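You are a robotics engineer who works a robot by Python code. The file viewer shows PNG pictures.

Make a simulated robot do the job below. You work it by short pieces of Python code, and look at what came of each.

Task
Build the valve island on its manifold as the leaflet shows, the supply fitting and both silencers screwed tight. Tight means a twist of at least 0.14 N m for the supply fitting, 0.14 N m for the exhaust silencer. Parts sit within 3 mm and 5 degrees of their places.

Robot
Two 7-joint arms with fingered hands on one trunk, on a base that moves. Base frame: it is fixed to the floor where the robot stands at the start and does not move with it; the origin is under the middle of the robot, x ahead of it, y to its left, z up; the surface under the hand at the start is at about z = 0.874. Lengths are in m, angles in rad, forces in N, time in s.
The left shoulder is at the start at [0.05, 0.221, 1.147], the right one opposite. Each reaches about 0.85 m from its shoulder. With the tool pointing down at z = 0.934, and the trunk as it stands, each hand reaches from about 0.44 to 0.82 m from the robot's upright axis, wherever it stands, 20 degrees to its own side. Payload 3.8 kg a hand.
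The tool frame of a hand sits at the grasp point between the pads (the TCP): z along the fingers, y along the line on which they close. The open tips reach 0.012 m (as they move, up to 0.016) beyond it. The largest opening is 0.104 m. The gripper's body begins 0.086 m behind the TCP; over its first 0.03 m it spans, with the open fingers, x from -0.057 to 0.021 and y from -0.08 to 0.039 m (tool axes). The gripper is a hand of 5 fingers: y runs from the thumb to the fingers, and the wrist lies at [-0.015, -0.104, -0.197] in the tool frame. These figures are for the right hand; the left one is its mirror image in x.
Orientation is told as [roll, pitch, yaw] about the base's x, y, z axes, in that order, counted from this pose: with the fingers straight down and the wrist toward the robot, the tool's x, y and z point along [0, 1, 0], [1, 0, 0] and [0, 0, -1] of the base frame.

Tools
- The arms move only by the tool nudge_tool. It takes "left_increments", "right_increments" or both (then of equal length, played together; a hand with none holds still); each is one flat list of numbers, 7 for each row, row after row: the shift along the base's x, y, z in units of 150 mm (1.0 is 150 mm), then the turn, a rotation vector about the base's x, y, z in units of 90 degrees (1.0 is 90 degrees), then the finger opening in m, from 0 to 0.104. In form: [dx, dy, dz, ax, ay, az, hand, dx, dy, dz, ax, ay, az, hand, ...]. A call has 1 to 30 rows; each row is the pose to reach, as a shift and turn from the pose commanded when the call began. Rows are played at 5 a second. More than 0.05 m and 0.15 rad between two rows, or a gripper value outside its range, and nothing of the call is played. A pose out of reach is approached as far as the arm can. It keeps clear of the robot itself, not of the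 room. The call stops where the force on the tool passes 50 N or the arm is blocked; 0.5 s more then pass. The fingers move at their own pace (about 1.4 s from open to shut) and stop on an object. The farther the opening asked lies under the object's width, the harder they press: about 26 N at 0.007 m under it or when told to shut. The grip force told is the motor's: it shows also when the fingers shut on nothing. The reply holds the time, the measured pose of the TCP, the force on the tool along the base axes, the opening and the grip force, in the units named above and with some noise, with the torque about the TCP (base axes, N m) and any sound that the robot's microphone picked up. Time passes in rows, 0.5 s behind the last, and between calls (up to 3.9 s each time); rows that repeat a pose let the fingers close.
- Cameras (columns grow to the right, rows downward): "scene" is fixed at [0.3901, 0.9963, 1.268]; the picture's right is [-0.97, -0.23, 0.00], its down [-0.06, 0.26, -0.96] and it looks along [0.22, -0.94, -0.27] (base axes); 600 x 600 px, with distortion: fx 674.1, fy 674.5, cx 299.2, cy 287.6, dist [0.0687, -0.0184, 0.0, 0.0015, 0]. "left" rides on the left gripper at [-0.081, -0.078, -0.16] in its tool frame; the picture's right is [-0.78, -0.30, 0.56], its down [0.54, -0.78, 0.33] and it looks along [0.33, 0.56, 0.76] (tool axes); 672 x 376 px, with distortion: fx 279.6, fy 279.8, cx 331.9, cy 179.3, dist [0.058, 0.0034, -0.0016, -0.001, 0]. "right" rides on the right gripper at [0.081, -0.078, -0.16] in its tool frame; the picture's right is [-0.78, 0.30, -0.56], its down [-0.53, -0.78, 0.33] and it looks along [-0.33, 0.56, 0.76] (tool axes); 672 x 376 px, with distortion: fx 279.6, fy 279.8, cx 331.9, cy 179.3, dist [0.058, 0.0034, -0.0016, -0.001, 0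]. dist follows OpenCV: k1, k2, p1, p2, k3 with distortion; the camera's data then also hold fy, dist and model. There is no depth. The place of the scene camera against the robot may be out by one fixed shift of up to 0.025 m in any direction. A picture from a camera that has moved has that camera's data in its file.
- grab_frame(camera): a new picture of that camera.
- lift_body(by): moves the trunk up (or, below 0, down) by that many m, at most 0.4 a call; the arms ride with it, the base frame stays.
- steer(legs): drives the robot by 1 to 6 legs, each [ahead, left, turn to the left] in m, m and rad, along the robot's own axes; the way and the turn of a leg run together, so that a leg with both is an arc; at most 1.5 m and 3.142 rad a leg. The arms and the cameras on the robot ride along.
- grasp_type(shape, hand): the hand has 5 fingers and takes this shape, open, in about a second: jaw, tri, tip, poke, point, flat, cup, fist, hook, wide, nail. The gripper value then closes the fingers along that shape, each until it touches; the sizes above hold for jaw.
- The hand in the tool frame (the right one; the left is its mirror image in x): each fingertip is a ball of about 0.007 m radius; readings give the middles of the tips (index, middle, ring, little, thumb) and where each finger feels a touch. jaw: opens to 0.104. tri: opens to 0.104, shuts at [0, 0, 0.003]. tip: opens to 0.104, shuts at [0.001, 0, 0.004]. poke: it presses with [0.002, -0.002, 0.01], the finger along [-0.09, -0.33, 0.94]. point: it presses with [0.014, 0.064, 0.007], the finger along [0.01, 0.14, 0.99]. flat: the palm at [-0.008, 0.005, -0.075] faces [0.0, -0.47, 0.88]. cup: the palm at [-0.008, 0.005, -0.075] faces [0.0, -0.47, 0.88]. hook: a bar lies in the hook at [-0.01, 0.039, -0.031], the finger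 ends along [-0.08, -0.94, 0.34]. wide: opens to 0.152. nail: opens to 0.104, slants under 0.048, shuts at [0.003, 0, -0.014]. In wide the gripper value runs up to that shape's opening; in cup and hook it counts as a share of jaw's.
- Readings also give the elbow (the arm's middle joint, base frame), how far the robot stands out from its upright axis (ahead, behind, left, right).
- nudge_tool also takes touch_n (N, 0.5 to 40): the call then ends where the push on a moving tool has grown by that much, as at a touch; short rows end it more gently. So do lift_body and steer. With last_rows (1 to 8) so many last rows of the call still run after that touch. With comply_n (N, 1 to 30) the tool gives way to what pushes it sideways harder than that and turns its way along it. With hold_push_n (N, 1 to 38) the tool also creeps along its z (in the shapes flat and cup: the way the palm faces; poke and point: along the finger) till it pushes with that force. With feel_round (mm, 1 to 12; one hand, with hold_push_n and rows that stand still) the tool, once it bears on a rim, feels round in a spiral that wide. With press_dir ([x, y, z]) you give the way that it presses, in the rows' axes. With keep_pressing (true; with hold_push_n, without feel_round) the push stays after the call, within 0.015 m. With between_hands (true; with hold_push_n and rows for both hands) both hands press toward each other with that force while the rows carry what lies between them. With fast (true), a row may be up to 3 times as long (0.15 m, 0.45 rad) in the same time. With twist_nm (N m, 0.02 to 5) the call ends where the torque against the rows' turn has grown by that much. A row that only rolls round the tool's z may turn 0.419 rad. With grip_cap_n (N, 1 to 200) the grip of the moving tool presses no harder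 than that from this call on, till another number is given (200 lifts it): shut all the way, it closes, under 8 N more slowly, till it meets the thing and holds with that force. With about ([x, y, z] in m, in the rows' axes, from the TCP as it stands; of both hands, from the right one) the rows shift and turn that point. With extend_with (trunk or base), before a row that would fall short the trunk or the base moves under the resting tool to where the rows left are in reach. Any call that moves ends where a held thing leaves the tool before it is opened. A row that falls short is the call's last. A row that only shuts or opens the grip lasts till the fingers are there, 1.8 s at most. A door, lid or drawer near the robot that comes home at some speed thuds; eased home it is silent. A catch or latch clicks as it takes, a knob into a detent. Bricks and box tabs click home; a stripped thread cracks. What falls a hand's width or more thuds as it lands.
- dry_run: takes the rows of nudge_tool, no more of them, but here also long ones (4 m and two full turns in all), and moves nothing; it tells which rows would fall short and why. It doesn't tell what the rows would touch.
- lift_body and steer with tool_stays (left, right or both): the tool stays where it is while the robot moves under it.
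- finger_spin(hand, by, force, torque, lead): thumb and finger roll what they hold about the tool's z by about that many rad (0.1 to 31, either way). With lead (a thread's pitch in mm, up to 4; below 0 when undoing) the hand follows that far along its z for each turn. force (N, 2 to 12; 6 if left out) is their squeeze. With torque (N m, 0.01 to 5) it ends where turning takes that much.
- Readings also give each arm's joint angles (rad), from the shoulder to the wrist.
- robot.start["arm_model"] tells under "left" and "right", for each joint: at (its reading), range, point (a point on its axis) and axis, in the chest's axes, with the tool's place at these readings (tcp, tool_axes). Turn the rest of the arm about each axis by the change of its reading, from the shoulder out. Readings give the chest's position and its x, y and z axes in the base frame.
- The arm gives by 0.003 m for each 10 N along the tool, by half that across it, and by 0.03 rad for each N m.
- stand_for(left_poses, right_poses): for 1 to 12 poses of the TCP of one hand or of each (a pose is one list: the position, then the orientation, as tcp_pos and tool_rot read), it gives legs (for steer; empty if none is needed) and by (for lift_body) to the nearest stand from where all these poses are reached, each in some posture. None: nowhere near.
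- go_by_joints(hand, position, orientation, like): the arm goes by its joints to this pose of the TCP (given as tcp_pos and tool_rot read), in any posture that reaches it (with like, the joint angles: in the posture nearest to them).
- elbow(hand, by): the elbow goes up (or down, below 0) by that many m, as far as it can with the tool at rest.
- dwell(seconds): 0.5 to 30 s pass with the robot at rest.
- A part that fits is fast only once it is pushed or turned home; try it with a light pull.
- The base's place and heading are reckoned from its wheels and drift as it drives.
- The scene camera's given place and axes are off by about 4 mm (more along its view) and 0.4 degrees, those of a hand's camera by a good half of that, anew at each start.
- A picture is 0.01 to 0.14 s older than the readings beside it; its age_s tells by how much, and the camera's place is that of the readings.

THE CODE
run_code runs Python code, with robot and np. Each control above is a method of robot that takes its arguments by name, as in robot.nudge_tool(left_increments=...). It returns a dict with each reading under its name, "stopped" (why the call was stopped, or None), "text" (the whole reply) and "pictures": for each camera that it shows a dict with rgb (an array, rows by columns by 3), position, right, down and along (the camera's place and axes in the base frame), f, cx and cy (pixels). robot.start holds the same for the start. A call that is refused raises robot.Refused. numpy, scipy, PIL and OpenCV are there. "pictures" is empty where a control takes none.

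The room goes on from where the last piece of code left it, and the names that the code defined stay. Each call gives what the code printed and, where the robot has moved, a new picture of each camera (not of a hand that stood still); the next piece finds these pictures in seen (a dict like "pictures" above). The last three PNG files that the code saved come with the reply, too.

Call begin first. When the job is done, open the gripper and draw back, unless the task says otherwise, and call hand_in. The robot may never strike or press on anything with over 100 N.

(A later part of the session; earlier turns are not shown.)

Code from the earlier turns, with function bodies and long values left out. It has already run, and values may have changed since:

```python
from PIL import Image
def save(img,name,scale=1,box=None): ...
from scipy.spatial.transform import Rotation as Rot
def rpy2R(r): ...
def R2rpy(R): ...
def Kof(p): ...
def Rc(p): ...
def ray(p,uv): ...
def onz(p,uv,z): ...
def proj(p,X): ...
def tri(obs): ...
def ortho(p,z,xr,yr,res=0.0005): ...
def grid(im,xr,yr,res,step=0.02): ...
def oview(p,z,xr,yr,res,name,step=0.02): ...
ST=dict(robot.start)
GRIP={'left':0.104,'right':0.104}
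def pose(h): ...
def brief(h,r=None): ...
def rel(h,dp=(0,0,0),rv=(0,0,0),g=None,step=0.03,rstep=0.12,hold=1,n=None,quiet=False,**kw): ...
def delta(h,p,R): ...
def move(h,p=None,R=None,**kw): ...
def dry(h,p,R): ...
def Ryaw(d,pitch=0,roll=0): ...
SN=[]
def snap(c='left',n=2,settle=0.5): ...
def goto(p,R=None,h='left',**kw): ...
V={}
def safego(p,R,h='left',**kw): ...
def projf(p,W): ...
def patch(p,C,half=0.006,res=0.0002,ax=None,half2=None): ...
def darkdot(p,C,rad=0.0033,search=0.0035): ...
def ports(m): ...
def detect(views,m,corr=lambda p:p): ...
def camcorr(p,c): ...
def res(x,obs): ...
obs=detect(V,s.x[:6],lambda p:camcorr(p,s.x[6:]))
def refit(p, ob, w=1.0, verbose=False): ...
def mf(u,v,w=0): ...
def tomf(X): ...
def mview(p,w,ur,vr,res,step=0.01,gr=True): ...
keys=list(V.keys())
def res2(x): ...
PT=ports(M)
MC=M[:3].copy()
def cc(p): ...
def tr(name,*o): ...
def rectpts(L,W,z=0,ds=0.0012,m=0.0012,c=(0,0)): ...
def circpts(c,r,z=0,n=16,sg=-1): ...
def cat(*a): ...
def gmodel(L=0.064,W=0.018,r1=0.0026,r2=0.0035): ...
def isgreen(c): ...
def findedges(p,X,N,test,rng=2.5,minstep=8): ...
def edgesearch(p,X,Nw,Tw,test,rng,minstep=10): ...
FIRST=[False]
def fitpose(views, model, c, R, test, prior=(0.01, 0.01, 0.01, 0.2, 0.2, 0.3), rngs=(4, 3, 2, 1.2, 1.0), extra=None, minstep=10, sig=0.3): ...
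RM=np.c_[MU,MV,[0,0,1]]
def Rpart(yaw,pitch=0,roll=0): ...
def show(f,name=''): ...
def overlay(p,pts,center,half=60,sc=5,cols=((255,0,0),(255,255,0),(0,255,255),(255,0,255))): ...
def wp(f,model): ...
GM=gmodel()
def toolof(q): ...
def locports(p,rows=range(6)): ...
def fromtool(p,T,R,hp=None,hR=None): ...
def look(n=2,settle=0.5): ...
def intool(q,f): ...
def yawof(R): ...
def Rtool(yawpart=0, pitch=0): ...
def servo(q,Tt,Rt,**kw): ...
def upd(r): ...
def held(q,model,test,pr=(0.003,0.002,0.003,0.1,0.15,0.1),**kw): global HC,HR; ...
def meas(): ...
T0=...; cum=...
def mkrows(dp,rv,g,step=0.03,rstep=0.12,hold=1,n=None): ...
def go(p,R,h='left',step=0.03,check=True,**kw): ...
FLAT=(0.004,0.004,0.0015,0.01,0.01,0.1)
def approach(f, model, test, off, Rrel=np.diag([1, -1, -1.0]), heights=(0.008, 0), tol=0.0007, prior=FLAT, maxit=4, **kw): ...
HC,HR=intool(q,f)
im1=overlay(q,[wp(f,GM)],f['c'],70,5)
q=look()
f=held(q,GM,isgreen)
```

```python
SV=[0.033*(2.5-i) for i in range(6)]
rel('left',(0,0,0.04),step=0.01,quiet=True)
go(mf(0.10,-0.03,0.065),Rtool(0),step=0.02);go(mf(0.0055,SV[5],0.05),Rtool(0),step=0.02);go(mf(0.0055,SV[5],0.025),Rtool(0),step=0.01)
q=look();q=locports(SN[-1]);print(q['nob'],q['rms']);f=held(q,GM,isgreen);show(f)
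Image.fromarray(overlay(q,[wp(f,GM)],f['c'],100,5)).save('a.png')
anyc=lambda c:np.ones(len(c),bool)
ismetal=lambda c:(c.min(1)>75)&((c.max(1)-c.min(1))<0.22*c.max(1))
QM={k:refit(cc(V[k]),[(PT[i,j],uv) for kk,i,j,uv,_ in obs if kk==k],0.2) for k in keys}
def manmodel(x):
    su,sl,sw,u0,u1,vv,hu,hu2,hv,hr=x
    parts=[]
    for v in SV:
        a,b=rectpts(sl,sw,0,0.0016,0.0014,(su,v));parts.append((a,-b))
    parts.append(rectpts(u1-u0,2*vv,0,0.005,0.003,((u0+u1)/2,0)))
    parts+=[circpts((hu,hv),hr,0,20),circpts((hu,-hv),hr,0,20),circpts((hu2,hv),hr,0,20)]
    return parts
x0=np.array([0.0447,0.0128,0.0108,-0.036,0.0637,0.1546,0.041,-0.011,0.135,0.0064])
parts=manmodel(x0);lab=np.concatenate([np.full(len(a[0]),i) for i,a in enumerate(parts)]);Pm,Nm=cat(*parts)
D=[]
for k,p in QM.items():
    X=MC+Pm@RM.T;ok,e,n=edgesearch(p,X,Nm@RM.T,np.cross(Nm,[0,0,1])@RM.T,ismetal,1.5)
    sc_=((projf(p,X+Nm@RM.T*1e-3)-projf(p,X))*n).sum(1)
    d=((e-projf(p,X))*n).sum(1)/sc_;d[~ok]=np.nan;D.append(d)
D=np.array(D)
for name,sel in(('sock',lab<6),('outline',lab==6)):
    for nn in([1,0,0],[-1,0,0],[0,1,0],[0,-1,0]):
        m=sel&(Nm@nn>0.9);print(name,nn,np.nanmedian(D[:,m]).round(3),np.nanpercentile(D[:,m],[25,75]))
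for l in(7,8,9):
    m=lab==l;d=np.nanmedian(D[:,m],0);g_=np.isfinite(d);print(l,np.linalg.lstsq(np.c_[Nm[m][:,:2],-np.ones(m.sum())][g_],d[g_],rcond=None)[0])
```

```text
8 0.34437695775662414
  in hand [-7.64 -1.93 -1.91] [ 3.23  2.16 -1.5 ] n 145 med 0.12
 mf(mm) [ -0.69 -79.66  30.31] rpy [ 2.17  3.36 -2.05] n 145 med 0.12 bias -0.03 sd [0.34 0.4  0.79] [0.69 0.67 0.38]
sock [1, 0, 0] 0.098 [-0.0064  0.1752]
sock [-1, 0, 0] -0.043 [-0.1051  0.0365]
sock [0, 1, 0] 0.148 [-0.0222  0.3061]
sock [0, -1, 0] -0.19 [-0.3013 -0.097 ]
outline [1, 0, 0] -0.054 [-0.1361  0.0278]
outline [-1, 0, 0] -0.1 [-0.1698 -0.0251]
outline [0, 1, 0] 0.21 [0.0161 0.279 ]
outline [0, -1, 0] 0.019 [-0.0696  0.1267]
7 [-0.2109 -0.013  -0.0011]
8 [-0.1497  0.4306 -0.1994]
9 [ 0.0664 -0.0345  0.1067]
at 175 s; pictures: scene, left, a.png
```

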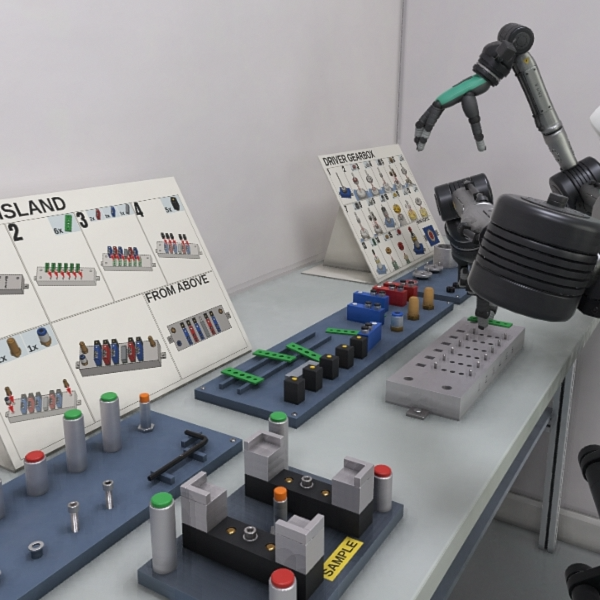

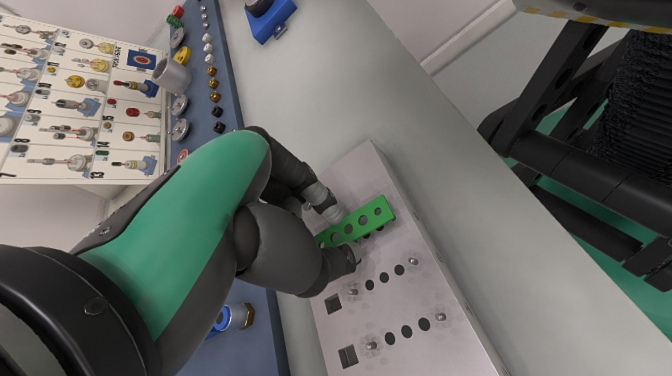

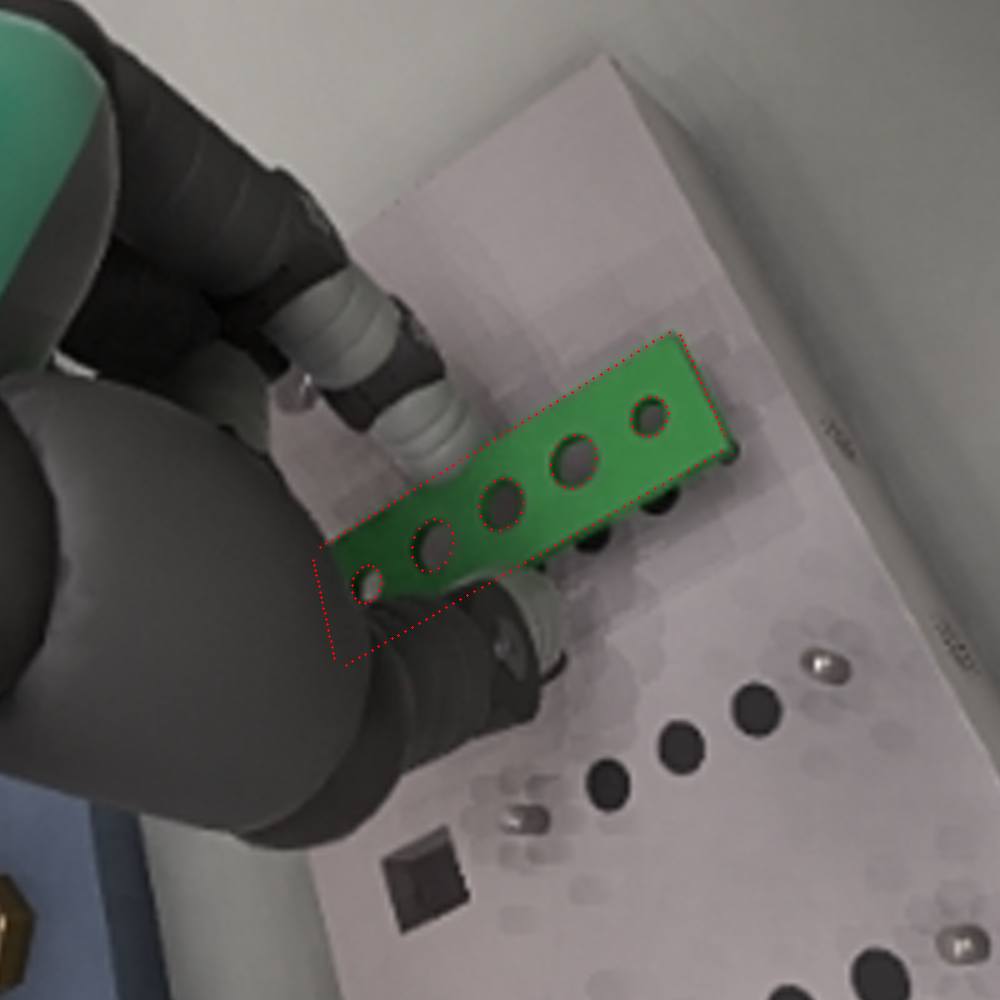

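```python
x0=np.array([0.04463,0.01275,0.0108,-0.0359,0.06365,0.1547,0.0411,-0.011,0.135,0.0064])
DONE={'gasket':set(),'valve':set(),'coil':set(),'fit':set()}
def mmodel():
    parts=manmodel(x0);out=[parts[6]]
    for i in range(6):
        if i not in DONE['coil']: out.append(parts[i])
        if i not in DONE['gasket']: out+=[circpts((0.012*j,SV[i]),0.0035,0,16) for j in(-1,0,1)]
    for j in range(3):
        if j not in DONE['fit']: out.append(parts[7+j])
    return cat(*out)
def recam(q,f,c0,R0_):
    # move camera so that fitted pose f becomes (c0,R0_)
    dR=R0_@f['R'].T;q2=dict(q);q2['position']=c0+dR@(q['position']-f['c']);q2['right'],q2['down'],q2['along']=(dR@Rc(q)).T;return q2
def locman(q,verbose=True):
    T,R=toolof(q);Pm,Nm=mmodel();o=tomf(T);o[2]=0
    c0=MC+RM@o
    f=fitpose(q,(Pm-o,Nm),c0,RM,ismetal,prior=(0.0012,0.0012,0.0012,0.003,0.003,0.003),rngs=(3.5,2.5,1.5,1,1),minstep=7,sig=0.25)
    q2=recam(q,f,c0,RM);q2['man']=f
    if verbose: print('  man: shift',(RM.T@(f['c']-c0)*1000).round(2),np.degrees(Rot.from_matrix(RM.T@f['R']).as_rotvec()).round(2),'n',f['n'],'med %.2f'%f['med'],'sd',(f['sd'][:3]*1000).round(2))
    return q2
def held(q,model,test,pr=(0.003,0.002,0.003,0.03,0.1,0.1),y0=0.0,ysig=0.0001,**kw):
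    global HC,HR
    T,R=toolof(q)
    def extra(c1,R1):
        # grip line passes through the part's centre line
        c=R.T@(c1-T);ax=R.T@R1[:,0]
        return [(c[1]-ax[1]/ax[0]*c[0]-y0)/ysig]
    f=fitpose(q,model,T+R@HC,R@HR,test,prior=pr,extra=extra if ysig else None,**kw);HC,HR=intool(q,f)
    print('  in hand',(HC*1000).round(2),Rot.from_matrix(np.diag([1,-1,-1.])@HR).as_euler('xyz',degrees=True).round(2),'n',f['n'],'med %.2f'%f['med']);return f
isgreen=lambda c:(c[:,1]>1.35*c[:,0])&(c[:,1]>1.3*c[:,2])&(c[:,1]>45)
HC=np.array([-0.0058,0,0.0018]);HR=np.diag([1,-1,-1.])
q=locman(look());qq=locports(SN[-1],range(5));print(tomf(toolof(q)[0])*1000,tomf(toolof(qq)[0])*1000)
for fi in(False,True):
    FIRST[0]=fi;f=held(q,GM,isgreen,minstep=6,rngs=(2.5,2,1.2,1));show(f)
FIRST[0]=False
Image.fromarray(overlay(q,[wp(f,GM),MC+mmodel()[0]@RM.T],f['c'],110,5)).save('a.png')
```

```text
man: shift [ 0.13 -0.18  0.09] [ 0.2  -0.02  0.02] n 246 med 0.14 sd [0.05 0.02 0.1 ]
[  7.2673 -82.3326  25.9034] [  7.3385 -82.3972  25.8218]
  in hand [-5.86 -0.    2.17] [-0.32 -0.76  0.19] n 165 med 0.11
 mf(mm) [  1.41 -82.32  23.71] rpy [-0.08 -0.93  0.13] n 165 med 0.11 bias -0.06 sd [0.11 0.11 0.24] [0.52 0.4  0.23]
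  in hand [-5.85  0.01  2.22] [-0.21 -0.76  0.19] n 165 med 0.12
 mf(mm) [  1.43 -82.33  23.67] rpy [ 0.03 -0.94  0.13] n 165 med 0.12 bias -0.07 sd [0.11 0.11 0.24] [0.51 0.4  0.23]
at 176 s; pictures: scene, a.png
```

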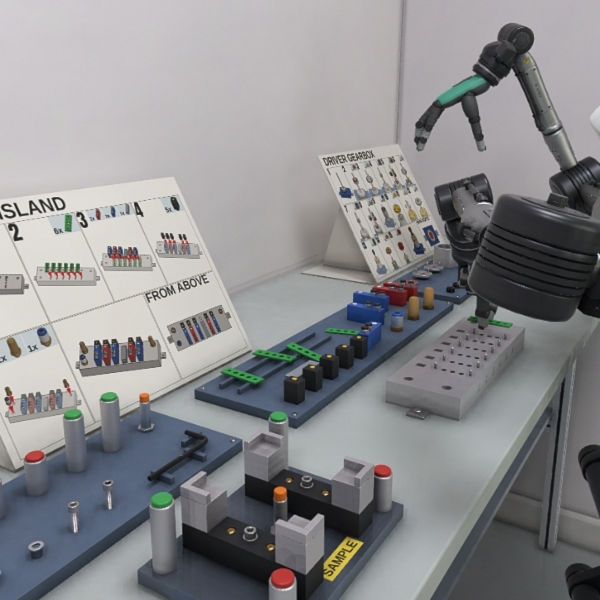

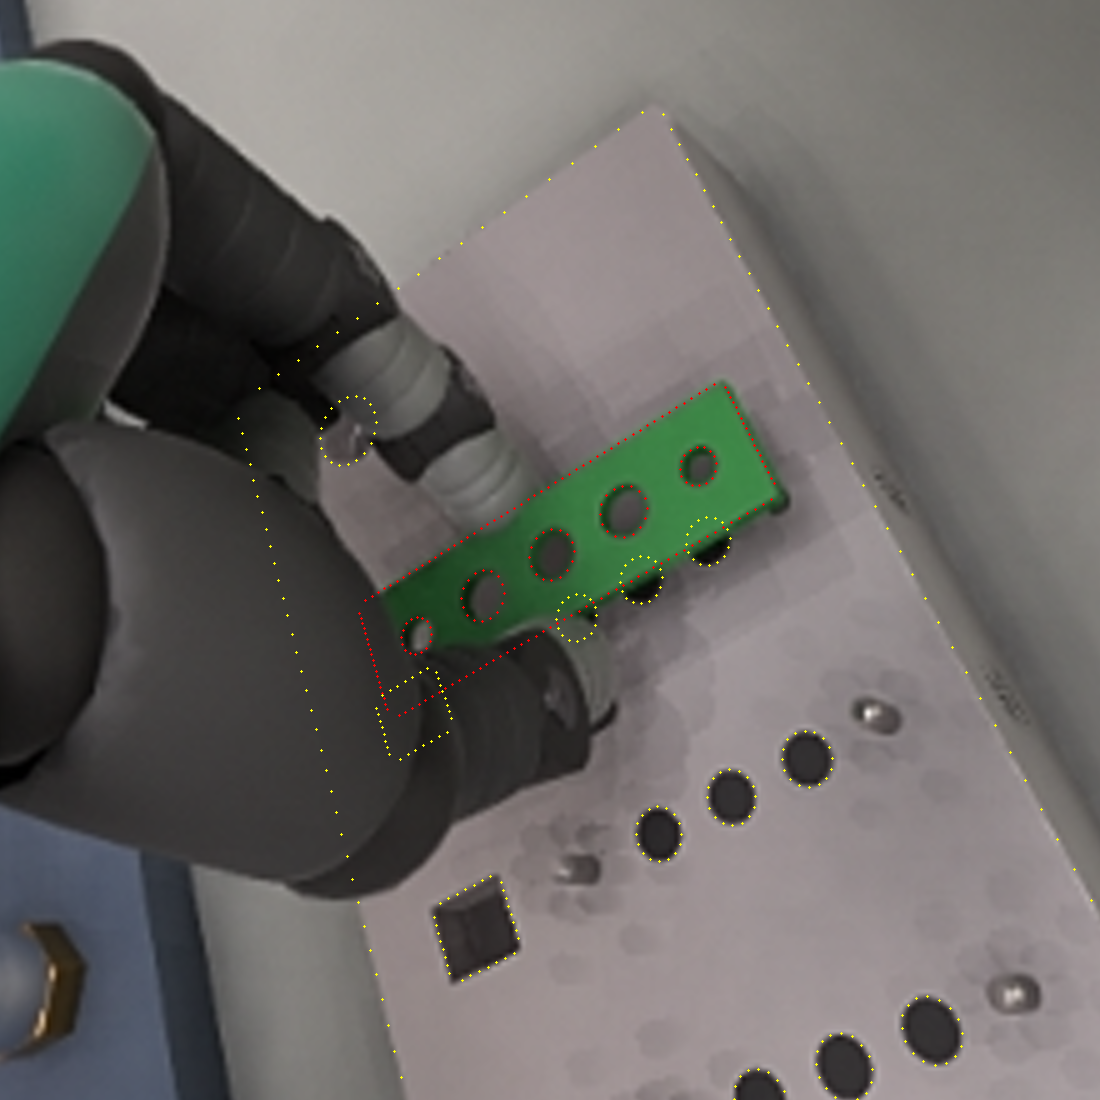

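```python
def align(model,test,u,v,w,tol=0.0004,ytol=0.5,maxit=6,level=False,Rt=None,step=0.003,touch=2.5,wtol=0.0012,**kw):
    global q,f
    for it in range(maxit+1):
        q=locman(look(),False);f=held(q,model,test,**kw)
        c=tomf(f['c']);e=np.array([u,v,w])-c;yw=yawof(f['R'])
        if Rt is not None: yw=(yw-Rt+180)%360-180
        rpy=Rot.from_matrix(RM.T@f['R']).as_euler('xyz',degrees=True)
        print('   part at',(c*1000).round(2),'err',(e*1000).round(2),'rpy',rpy.round(2),'F',ST['left_mean force'],'man n',q['man']['n'],'%.2f'%q['man']['med'])
        if (np.abs(e[:2]).max()<tol and abs(e[2])<wtol and abs(yw)<ytol) or it==maxit: return it<maxit
        if level: rv=Rot.from_matrix(Rpart(Rt or 0)@f['R'].T).as_rotvec()
        else: rv=np.array([0,0,-np.radians(yw)])
        T,R=toolof(q);dR=Rot.from_rotvec(rv).as_matrix();dp=RM@e+(dR-np.eye(3))@(T-f['c'])
        if np.linalg.norm(dp)<0.0012 and np.linalg.norm(rv)<0.01:
            # get past the dead band: go by way of a point 2 mm higher
            rows=list((dp+[0,0,0.002])/0.15)+list(rv/(np.pi/2))+[GRIP['left']]
            rows=rows*2+(list(dp/0.15)+list(rv/(np.pi/2))+[GRIP['left']])*2
            r=upd(robot.nudge_tool(left_increments=[float(x) for x in rows],touch_n=touch))
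        else: r=rel('left',dp,rv,step=step,touch_n=touch,quiet=True)
        if r['stopped']: print(r['stopped']);return False
GK=dict(minstep=6,rngs=(2.5,2,1.2,1))
print(align(GM,isgreen,0,SV[5],0.0145,**GK))
Image.fromarray(overlay(q,[wp(f,GM),[mf(u,SV[5],0.009) for u in(-0.024,0.024)]],f['c'],60,8)).save('a.png')
```

```text
in hand [-5.88 -0.01  2.16] [-0.22 -0.77  0.17] n 164 med 0.12
   part at [  1.4  -82.31  23.7 ] err [-1.4  -0.19 -9.2 ] rpy [ 0.03 -0.96  0.12] F [-0.04, 0.25, -0.19] man n 249 0.13
  in hand [-5.87 -0.09  1.19] [ 1.33 -0.47 -1.19] n 166 med 0.10
   part at [  0.66 -83.5   15.1 ] err [-0.66  1.   -0.6 ] rpy [ 1.62 -0.54 -1.25] F [-0.43, 0.04, -0.1] man n 227 0.12
  in hand [-5.88 -0.1   1.12] [ 1.51 -0.45 -1.21] n 167 med 0.11
   part at [ -0.88 -81.71  14.06] err [ 0.88 -0.79  0.44] rpy [ 1.78 -0.58 -0.28] F [0.08, 0.28, -0.27] man n 223 0.13
  in hand [-5.89 -0.11  1.12] [ 1.5  -0.54 -1.15] n 166 med 0.10
   part at [ -0.15 -82.62  14.81] err [ 0.15  0.12 -0.31] rpy [ 1.77 -0.64  0.27] F [-0.22, 0.27, 0.01] man n 226 0.13
True
at 180 s; pictures: scene, left, a.png
```

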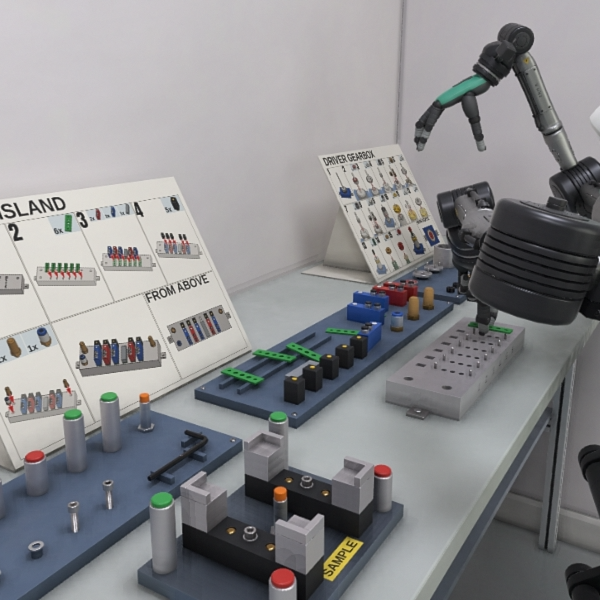

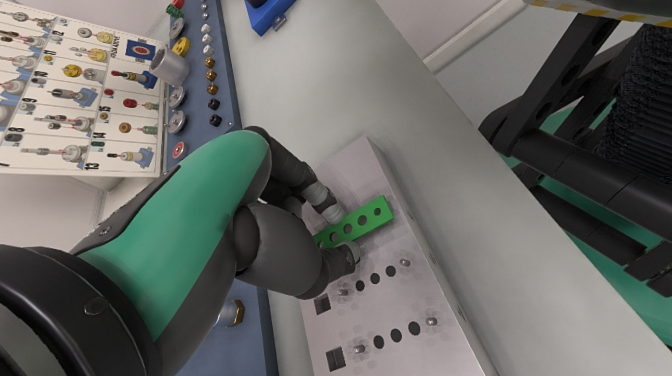

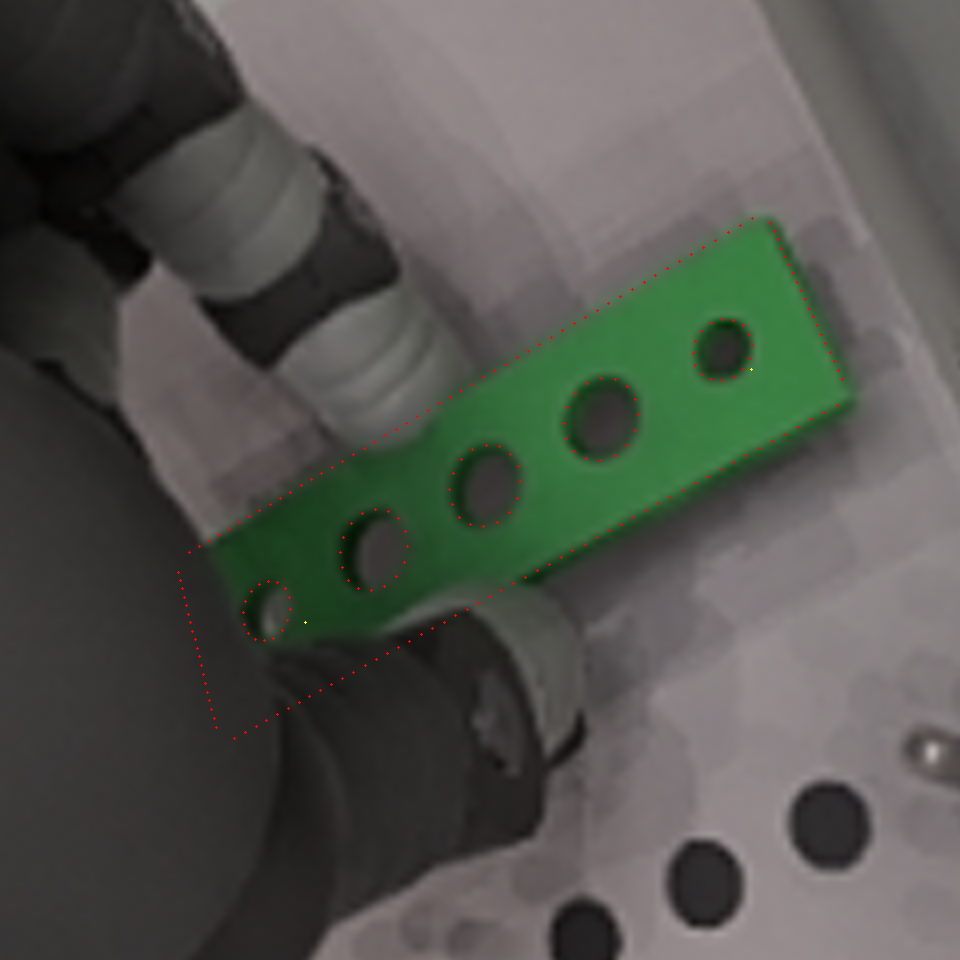

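```python
def status(model,test,**kw):
    global q,f
    q=locman(look(),False);f=held(q,model,test,**kw)
    print('   part at',(tomf(f['c'])*1000).round(2),'rpy',Rot.from_matrix(RM.T@f['R']).as_euler('xyz',degrees=True).round(2),'tcp',(tomf(toolof(q)[0])*1000).round(2),'F',ST['left_mean force'],ST.get('left_touch'))
r=rel('left',(0,0,-0.006),n=6,touch_n=1.5)
status(GM,isgreen,**GK)
Image.fromarray(overlay(q,[[mf(u,SV[5],0.009) for u in(-0.024,0.024)]],f['c'],60,8)).save('a.png')
```

```text
left t 182.1 pos [ 0.3385 -0.0378  0.9049] rot [   0.23    0.29 -107.37] F [-0.1, -0.2, 2.5] T [-0.05, 0.0, 0.0] gap 0.0142 gf 6.0 stop stopped in row 6 (left hand): the force on the tool changed by as much as was asked; the commanded pose now lies on the row's line, as far along as the tool got
  in hand [-6.1  -0.19  0.62] [ 2.32  0.11 -1.88] n 170 med 0.13
   part at [  0.  -81.9  10.6] rpy [ 2.53  0.03 -0.44] tcp [  6.1  -81.94  11.23] F [0.18, -0.44, 2.21] [[-0.0008, 0.0114, 0.006], None, None, None, [0.0007, -0.0085, 0.0031]]
at 183 s; pictures: scene, left, a.png
```

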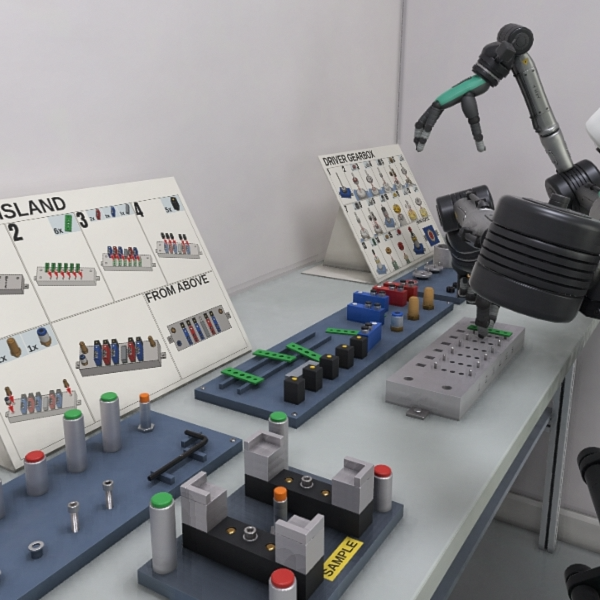

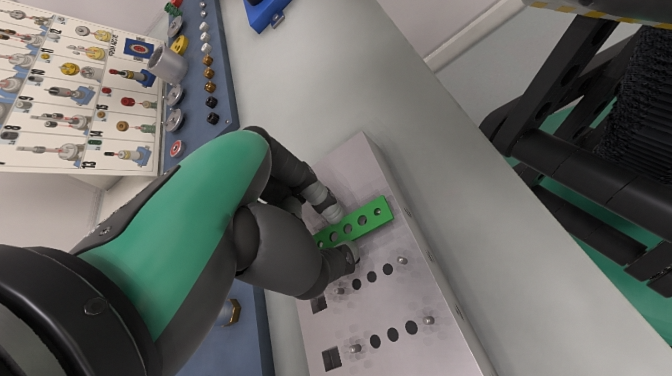

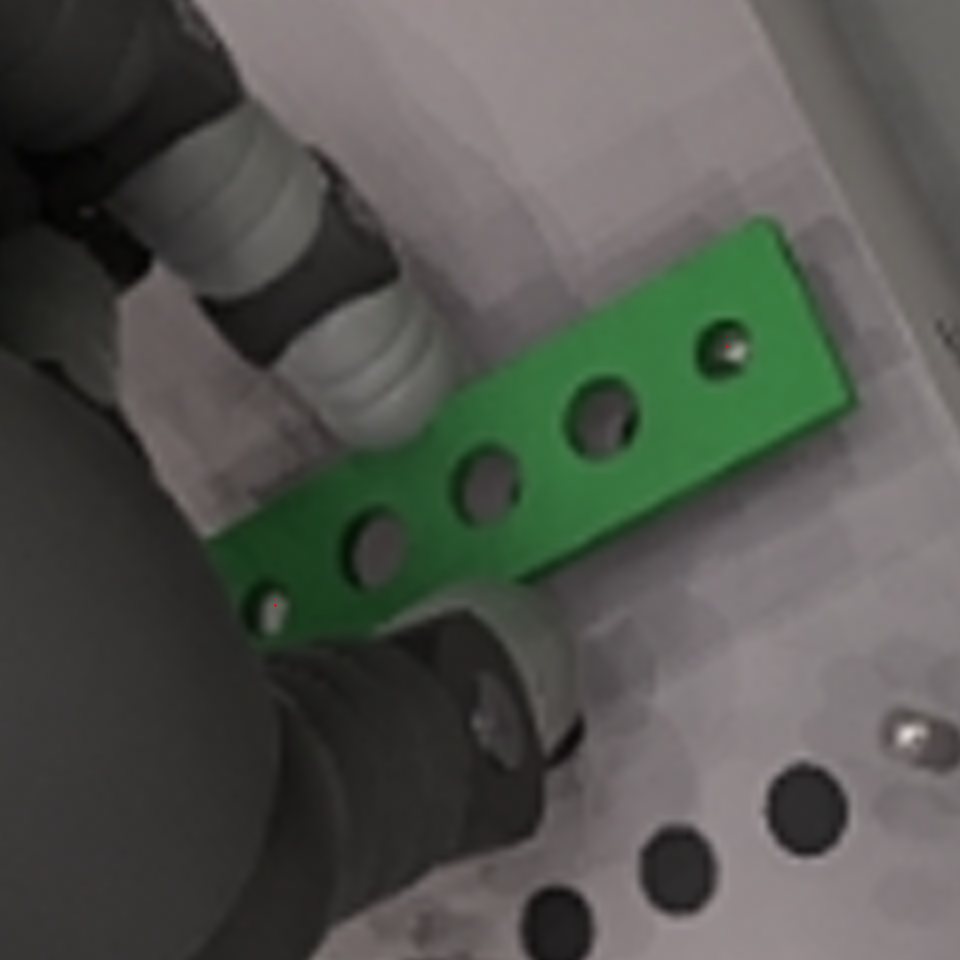

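```python
r=rel('left',g=0.027,hold=3)
r=rel('left',(0,0,0.025),step=0.005)
q=locman(look());f=fitpose(q,GM,mf(0,SV[5],0.003),Rpart(0),isgreen,prior=(0.002,0.002,0.003,0.1,0.1,0.05),minstep=6);show(f)
Image.fromarray(overlay(q,[wp(f,GM)],f['c'],70,7)).save('a.png')
```

```text
left t 184.7 pos [ 0.338  -0.0373  0.9048] rot [   0.17    0.46 -107.31] F [-0.5, 0.4, 1.5] T [-0.03, -0.01, -0.01] gap 0.0232 gf 0.1 stop None
left t 186.5 pos [ 0.3389 -0.0388  0.9301] rot [   0.17    0.46 -107.31] F [0.2, -0.6, 0.6] T [0.0, 0.0, 0.0] gap 0.0283 gf 0.0 stop None
  man: shift [ 0.62 -0.56  0.11] [ 0.21 -0.02  0.06] n 252 med 0.14 sd [0.05 0.03 0.11]
 mf(mm) [ -2.08 -79.57   8.3 ] rpy [-1.64  3.14 -1.12] n 182 med 0.13 bias 0.05 sd [0.3  0.33 0.87] [0.92 0.51 0.22]
at 187 s; pictures: scene, left, a.png
```

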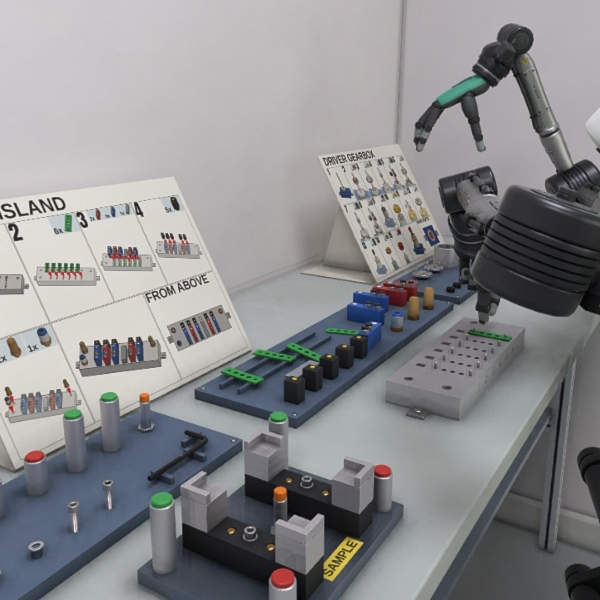

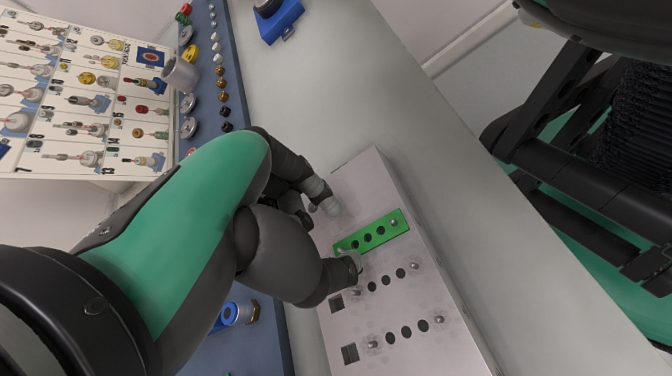

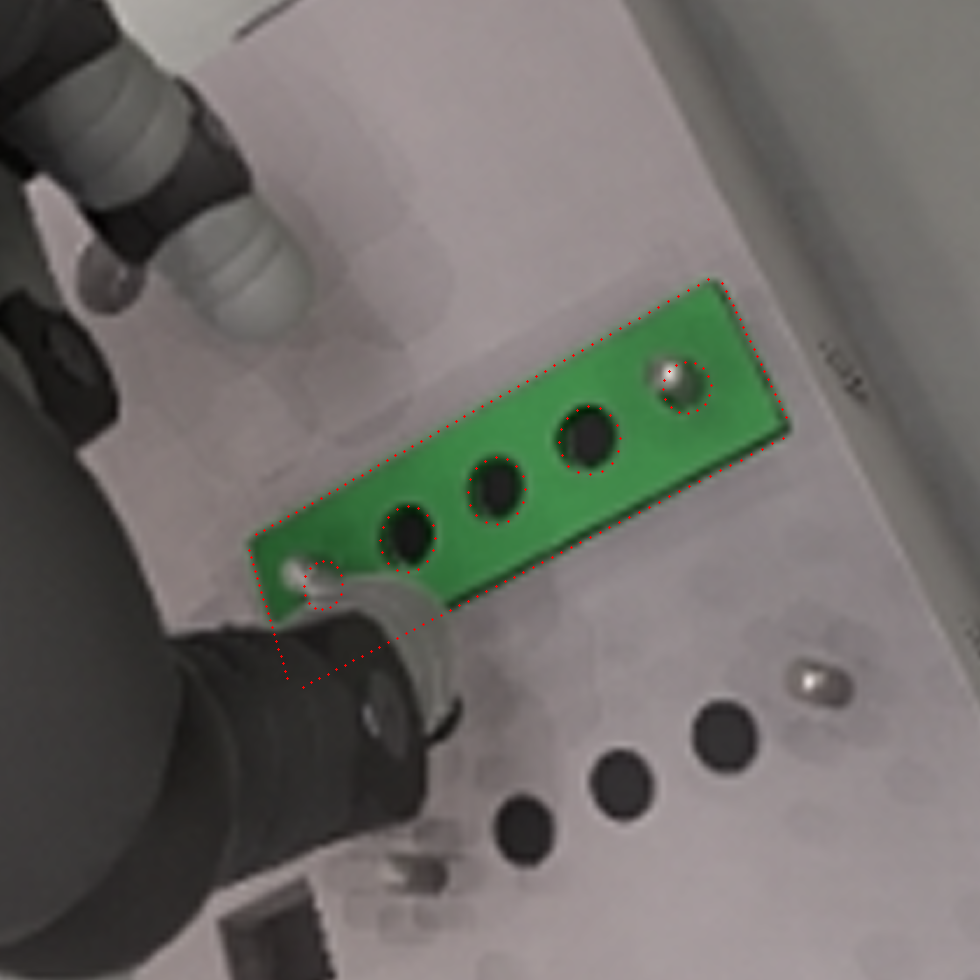

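```python
FIRST[0]=True
for ms in(6,10,14):
    f=fitpose(q,GM,mf(0,SV[5],0.003),Rpart(0),isgreen,prior=(0.002,0.002,0.003,0.1,0.1,0.05),minstep=ms,rngs=(2.5,2,1.5,1.5));show(f)
f=fitpose(q,GM,mf(0,SV[5],0.003),Rpart(0),isgreen,prior=(0.0004,0.0004,0.003,0.02,0.1,0.01),minstep=10,rngs=(2.5,2,1.5,1.5));show(f)
Image.fromarray(overlay(q,[wp(f,GM)],f['c'],70,7)).save('a.png')
DONE['gasket'].add(5)
rel('left',(0,0,0.03),g=0.03,quiet=True)
go(mf(0.12,0.05,0.08),Rtool(0));go(mf(0.213,0.107,0.06),Rtool(0));go(mf(0.2100,0.107,0.025),Rtool(0))
q=look();f=fitpose(q,GM,mf(0.2135,0.1073,-0.0088),Rpart(0,-13),isgreen,prior=(0.003,0.003,0.001,0.02,0.02,0.1));show(f)
Image.fromarray(overlay(q,[wp(f,GM)],f['c'],90,5)).save('b.png')
```

```text
mf(mm) [  0.85 -82.87   1.26] rpy [ 0.82 -0.32  0.27] n 189 med 0.14 bias -0.09 sd [0.28 0.31 0.8 ] [0.73 0.54 0.23]
 mf(mm) [  0.9  -82.92   1.05] rpy [ 0.67 -0.32  0.31] n 186 med 0.11 bias -0.06 sd [0.27 0.3  0.78] [0.71 0.52 0.22]
 mf(mm) [  0.82 -82.82   1.3 ] rpy [ 1.01 -0.21  0.27] n 185 med 0.10 bias -0.05 sd [0.28 0.31 0.79] [0.71 0.53 0.22]
 mf(mm) [  0.57 -82.57   1.99] rpy [0.97 0.19 0.11] n 186 med 0.13 bias -0.09 sd [0.19 0.21 0.53] [0.56 0.37 0.17]
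 mf(mm) [214.79 106.24  -9.86] rpy [  0.26 -12.34   0.08] n 196 med 0.08 bias 0.01 sd [0.06 0.16 0.43] [0.56 0.54 0.23]
at 195 s; pictures: scene, left, a.png, b.png
```

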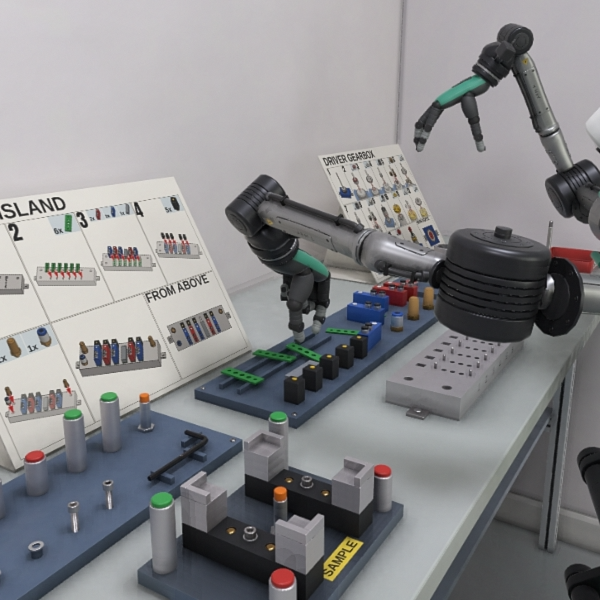

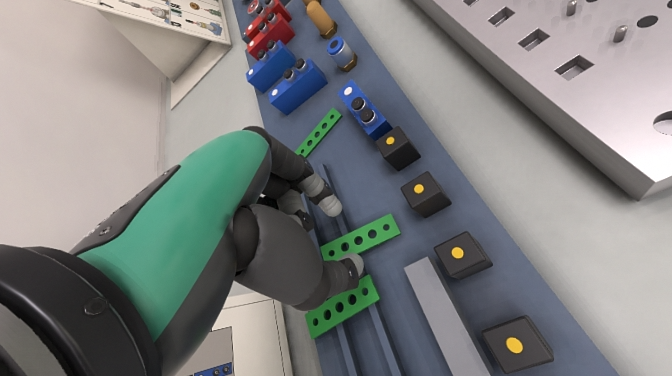

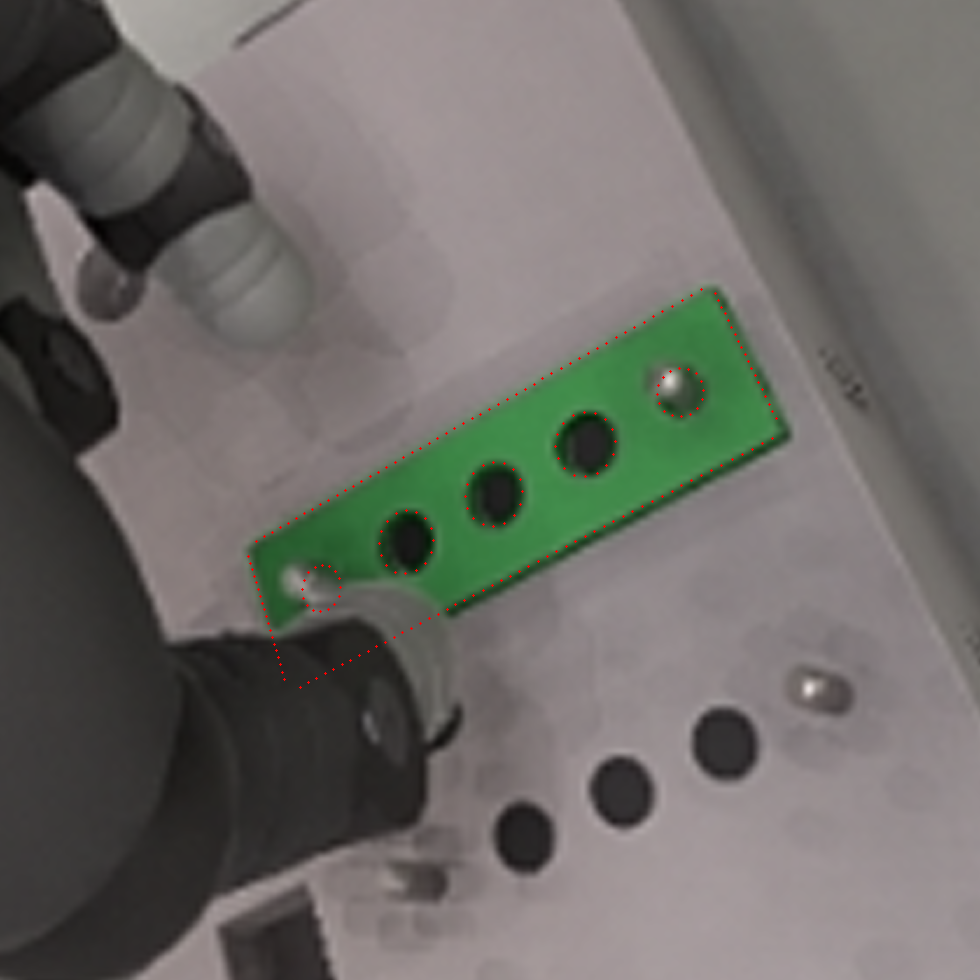

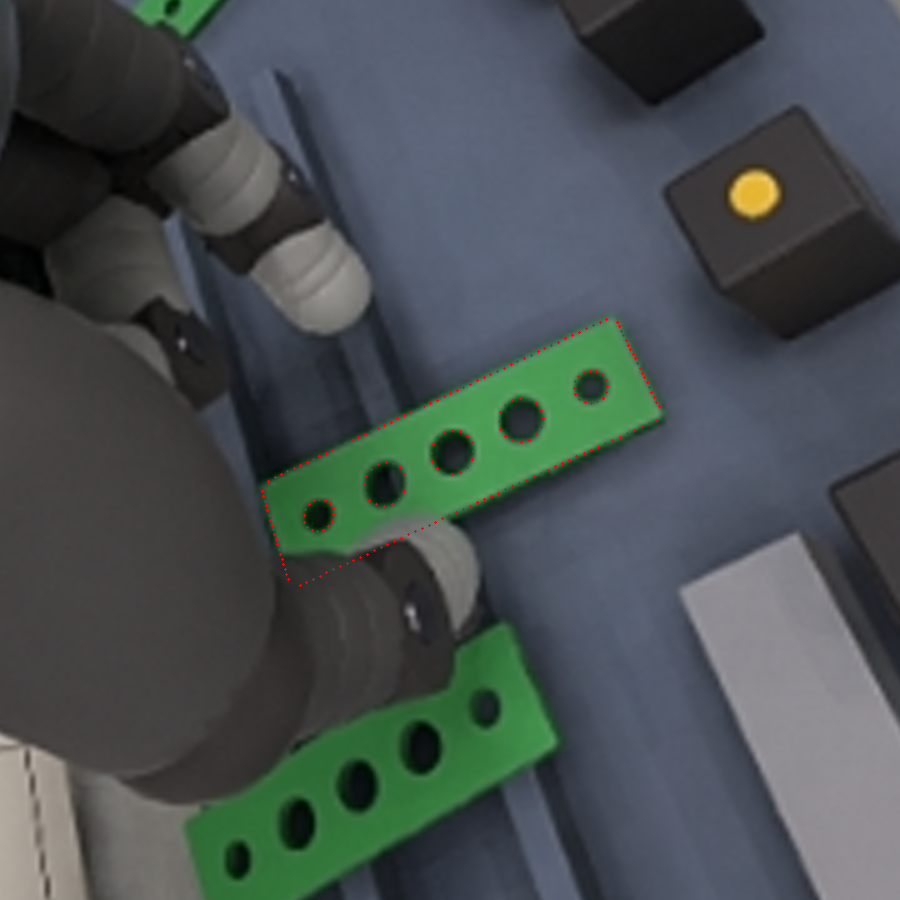

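```python
def grip(model,test,cap=6,lift=0.02,**kw):
    global HC,HR,q,f
    HC,HR=intool(q,f)
    r=rel('left',g=0.0,hold=2,grip_cap_n=cap);print('  touch',ST.get('left_touch'))
    q=look();f=held(q,model,test,**kw);print('  F',ST['left_mean force'],ST['left_finger_gap'],ST['left_gripper_force'])
    im1=overlay(q,[wp(f,model)],f['c'],80,4)
    r=rel('left',(0,0,lift),step=0.004)
    q=look();f=held(q,model,test,**kw);print('  touch',ST.get('left_touch'),ST['left_finger_gap'])
    Image.fromarray(np.hstack([im1,overlay(q,[wp(f,model)],f['c'],80,4)])).save('a.png')
    return r['stopped'] is None
GK=dict(minstep=10,rngs=(2.5,2,1.5,1.2))
go(mf(0.2645,0.146,0.025),Rtool(4),step=0.02)
q,f,ok=approach(dict(c=mf(0.2467,0.1447,-0.0086),R=Rpart(4.1)),GM,isgreen,(0.018,0,0.0018))
if ok: grip(GM,isgreen,**GK)
```

```text
mf(mm) [246.44 144.27  -7.92] rpy [ 0.01 -0.37  4.2 ] n 216 med 0.08 bias 0.05 sd [0.11 0.17 0.43] [0.39 0.36 0.16]
  servo d(mm) [ -0.96  -1.07 -23.4 ] rot [ 0.09 -0.52  0.27]
  servo d(mm) [ 1.14 -0.09 -7.62] rot [-0.04  0.14 -0.38]
  servo d(mm) [ 0.74 -0.02 -0.53] rot [0.11 0.05 0.16]
  servo d(mm) [-0.41  0.76  0.05] rot [0.23 0.04 0.17]
  part in tool [-18.24  -0.08   2.28] n 222 None
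left t 206.2 pos [0.6577 0.0938 0.8881] rot [   0.11    0.17 -104.34] F [-1.0, 1.2, -0.5] T [0.0, 0.0, 0.04] gap 0.0157 gf 5.9 stop None
  touch [[-0.0005, 0.0077, 0.0044], None, None, None, [-0.0001, -0.0109, 0.0027]]
  in hand [-17.17  -0.15   6.37] [-2.31 -3.46  0.45] n 205 med 0.20
  F [0.29, 0.05, 0.13] 0.0157 5.9
left t 208.2 pos [0.6574 0.0927 0.9073] rot [   0.11    0.17 -104.45] F [0.7, -0.5, -1.1] T [-0.02, -0.03, 0.05] gap 0.0157 gf 6.0 stop None
  in hand [-17.11  -0.09   6.79] [-3.35 -4.46  0.38] n 200 med 0.19
  touch [[-0.001, 0.0069, 0.0044], None, None, None, [-0.0003, -0.0107, 0.0029]] 0.0157
at 209 s; pictures: scene, left, a.png
```

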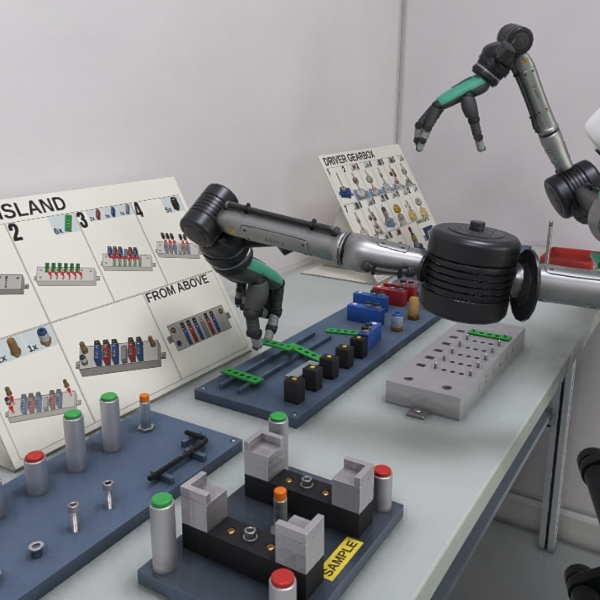

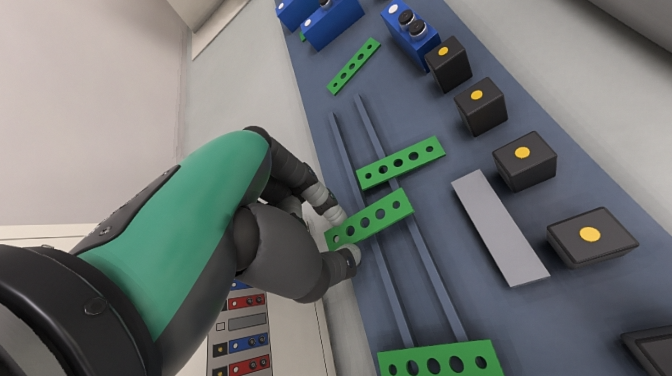

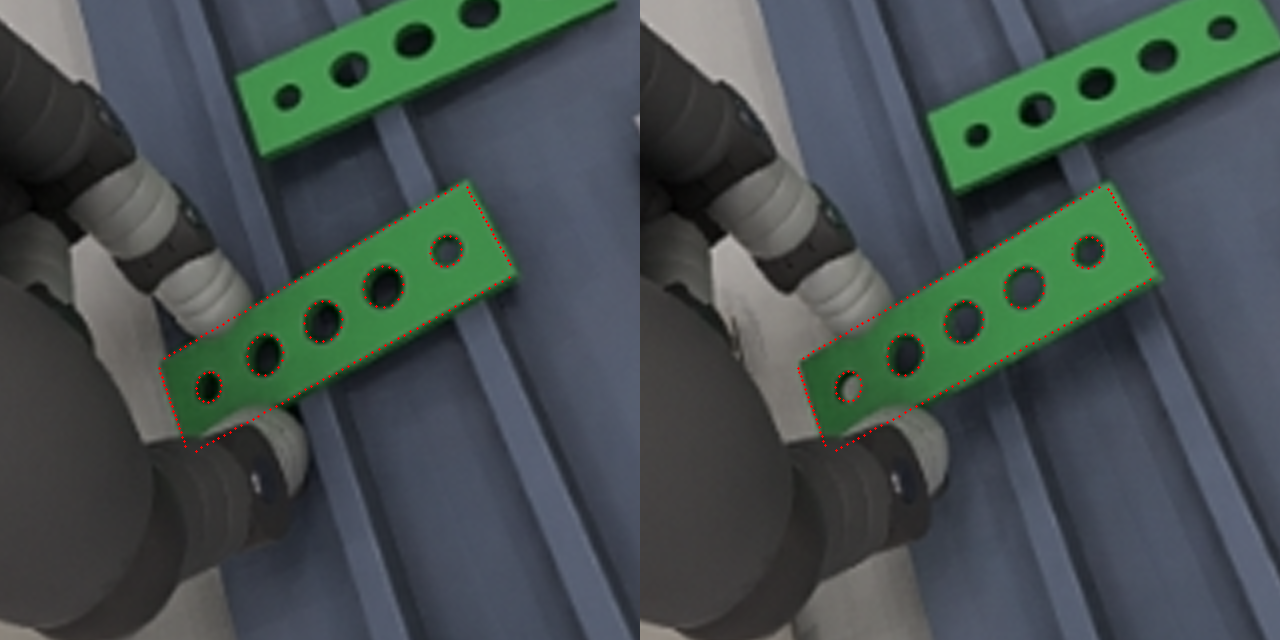

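```python
def held(q,model,test,sig3=(0.0003,0.0004,0.0002),pr=(0.004,0.004,0.004,0.03,0.1,0.1),setref=False,**kw):
    global HC,HR,HC0
    T,R=toolof(q)
    extra=lambda c1,R1:(R.T@(c1-T)-HC0)/np.array(sig3)
    f=fitpose(q,model,T+R@HC,R@HR,test,prior=pr,extra=extra,**kw);HC,HR=intool(q,f)
    if setref: HC0=HC.copy()
    print('  in hand',(HC*1000).round(2),Rot.from_matrix(np.diag([1,-1,-1.])@HR).as_euler('xyz',degrees=True).round(2),'n',f['n'],'med %.2f'%f['med']);return f
def grip(model,test,cap=6,lift=0.02,zs=0.0005,**kw):
    global HC,HR,HC0,q,f
    HC,HR=intool(q,f);HC0=HC.copy()
    r=rel('left',g=0.0,hold=2,grip_cap_n=cap);print('  touch',ST.get('left_touch'))
    k2=dict(kw);k2['rngs']=(5,4,3,2,1.5,1.2);FIRST[0]=False
    q=look();f=held(q,model,test,sig3=(0.002,0.003,zs),**k2);FIRST[0]=True;f=held(q,model,test,sig3=(0.002,0.003,zs),**kw);print('  F',ST['left_mean force'],ST['left_finger_gap'],ST['left_gripper_force'])
    im1=overlay(q,[wp(f,model)],f['c'],80,4)
    r=rel('left',(0,0,lift),step=0.004)
    q=look();f=held(q,model,test,sig3=(0.002,0.003,zs*1.5),setref=True,**kw);print('  touch',ST.get('left_touch'),ST['left_finger_gap'])
    Image.fromarray(np.hstack([im1,overlay(q,[wp(f,model)],f['c'],80,4)])).save('a.png')
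    return r['stopped'] is None
HC0=np.array([-0.0182,-0.0015,0.0023]);HC=HC0.copy();HR=np.diag([1,-1,-1.])
f=held(q,GM,isgreen,sig3=(0.01,0.01,0.01),**GK)
f=held(q,GM,isgreen,sig3=(0.002,0.003,0.0007),setref=True,**GK)
def carry(u,v,w,via=0.065,yaw=0):
    # bring held part's origin to (u,v,w), level
    Rt=Rpart(yaw)@HR.T;Rt=Rtool(yaw) if np.linalg.norm(Rot.from_matrix(Rt@Rtool(yaw).T).as_rotvec())<0.06 else Rt
    T,R=pose('left');t=tomf(T)
    if t[2]<via-0.003: rel('left',(0,0,via-t[2]),step=0.012,quiet=True)
    Tt=mf(u,v,w)-Rt@HC
    go([Tt[0],Tt[1],MC[2]+via],Rt,step=0.02);go(Tt,Rt,step=0.012)
carry(0,SV[4],0.024)
print(align(GM,isgreen,0,SV[4],0.0145,**GK))
Image.fromarray(overlay(q,[wp(f,GM),[mf(u,SV[4],0.009) for u in(-0.024,0.024)]],f['c'],60,8)).save('a.png')
```

```text
in hand [-18.97  -2.62   1.35] [ 0.87 -0.62 -1.24] n 205 med 0.09
  in hand [-18.87  -2.47   1.66] [ 0.76 -0.86 -1.13] n 201 med 0.09
  in hand [-18.54  -2.46   1.7 ] [ 1.37 -1.1  -1.19] n 204 med 0.15
   part at [  2.86 -48.78  23.8 ] err [-2.86 -0.72 -9.3 ] rpy [ 1.53 -1.14 -1.56] F [0.04, 0.16, -0.12] man n 275 0.13
  in hand [-18.56  -2.47   1.7 ] [ 1.37 -1.14 -1.2 ] n 204 med 0.14
   part at [  0.22 -49.09  14.96] err [-0.22 -0.41 -0.46] rpy [ 1.18 -1.19 -0.15] F [-0.55, 0.21, 0.15] man n 261 0.12
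  in hand [-18.56  -2.48   1.67] [ 1.54 -1.14 -1.2 ] n 205 med 0.13
   part at [  0.12 -49.91  14.9 ] err [-0.12  0.41 -0.4 ] rpy [ 1.37 -1.13  0.35] F [0.06, -0.18, -0.31] man n 264 0.12
  in hand [-18.57  -2.48   1.67] [ 1.55 -1.17 -1.23] n 205 med 0.13
   part at [ -0.24 -50.23  14.2 ] err [0.24 0.73 0.3 ] rpy [ 1.4  -1.13 -0.17] F [0.07, -0.18, 0.06] man n 264 0.13
  in hand [-18.55  -2.47   1.7 ] [ 1.55 -1.17 -1.25] n 204 med 0.13
   part at [ -0.28 -49.26  14.47] err [ 0.28 -0.24  0.03] rpy [ 1.41 -1.13 -0.19] F [-0.15, -0.13, -0.01] man n 264 0.12
True
at 224 s; pictures: scene, left, a.png
```

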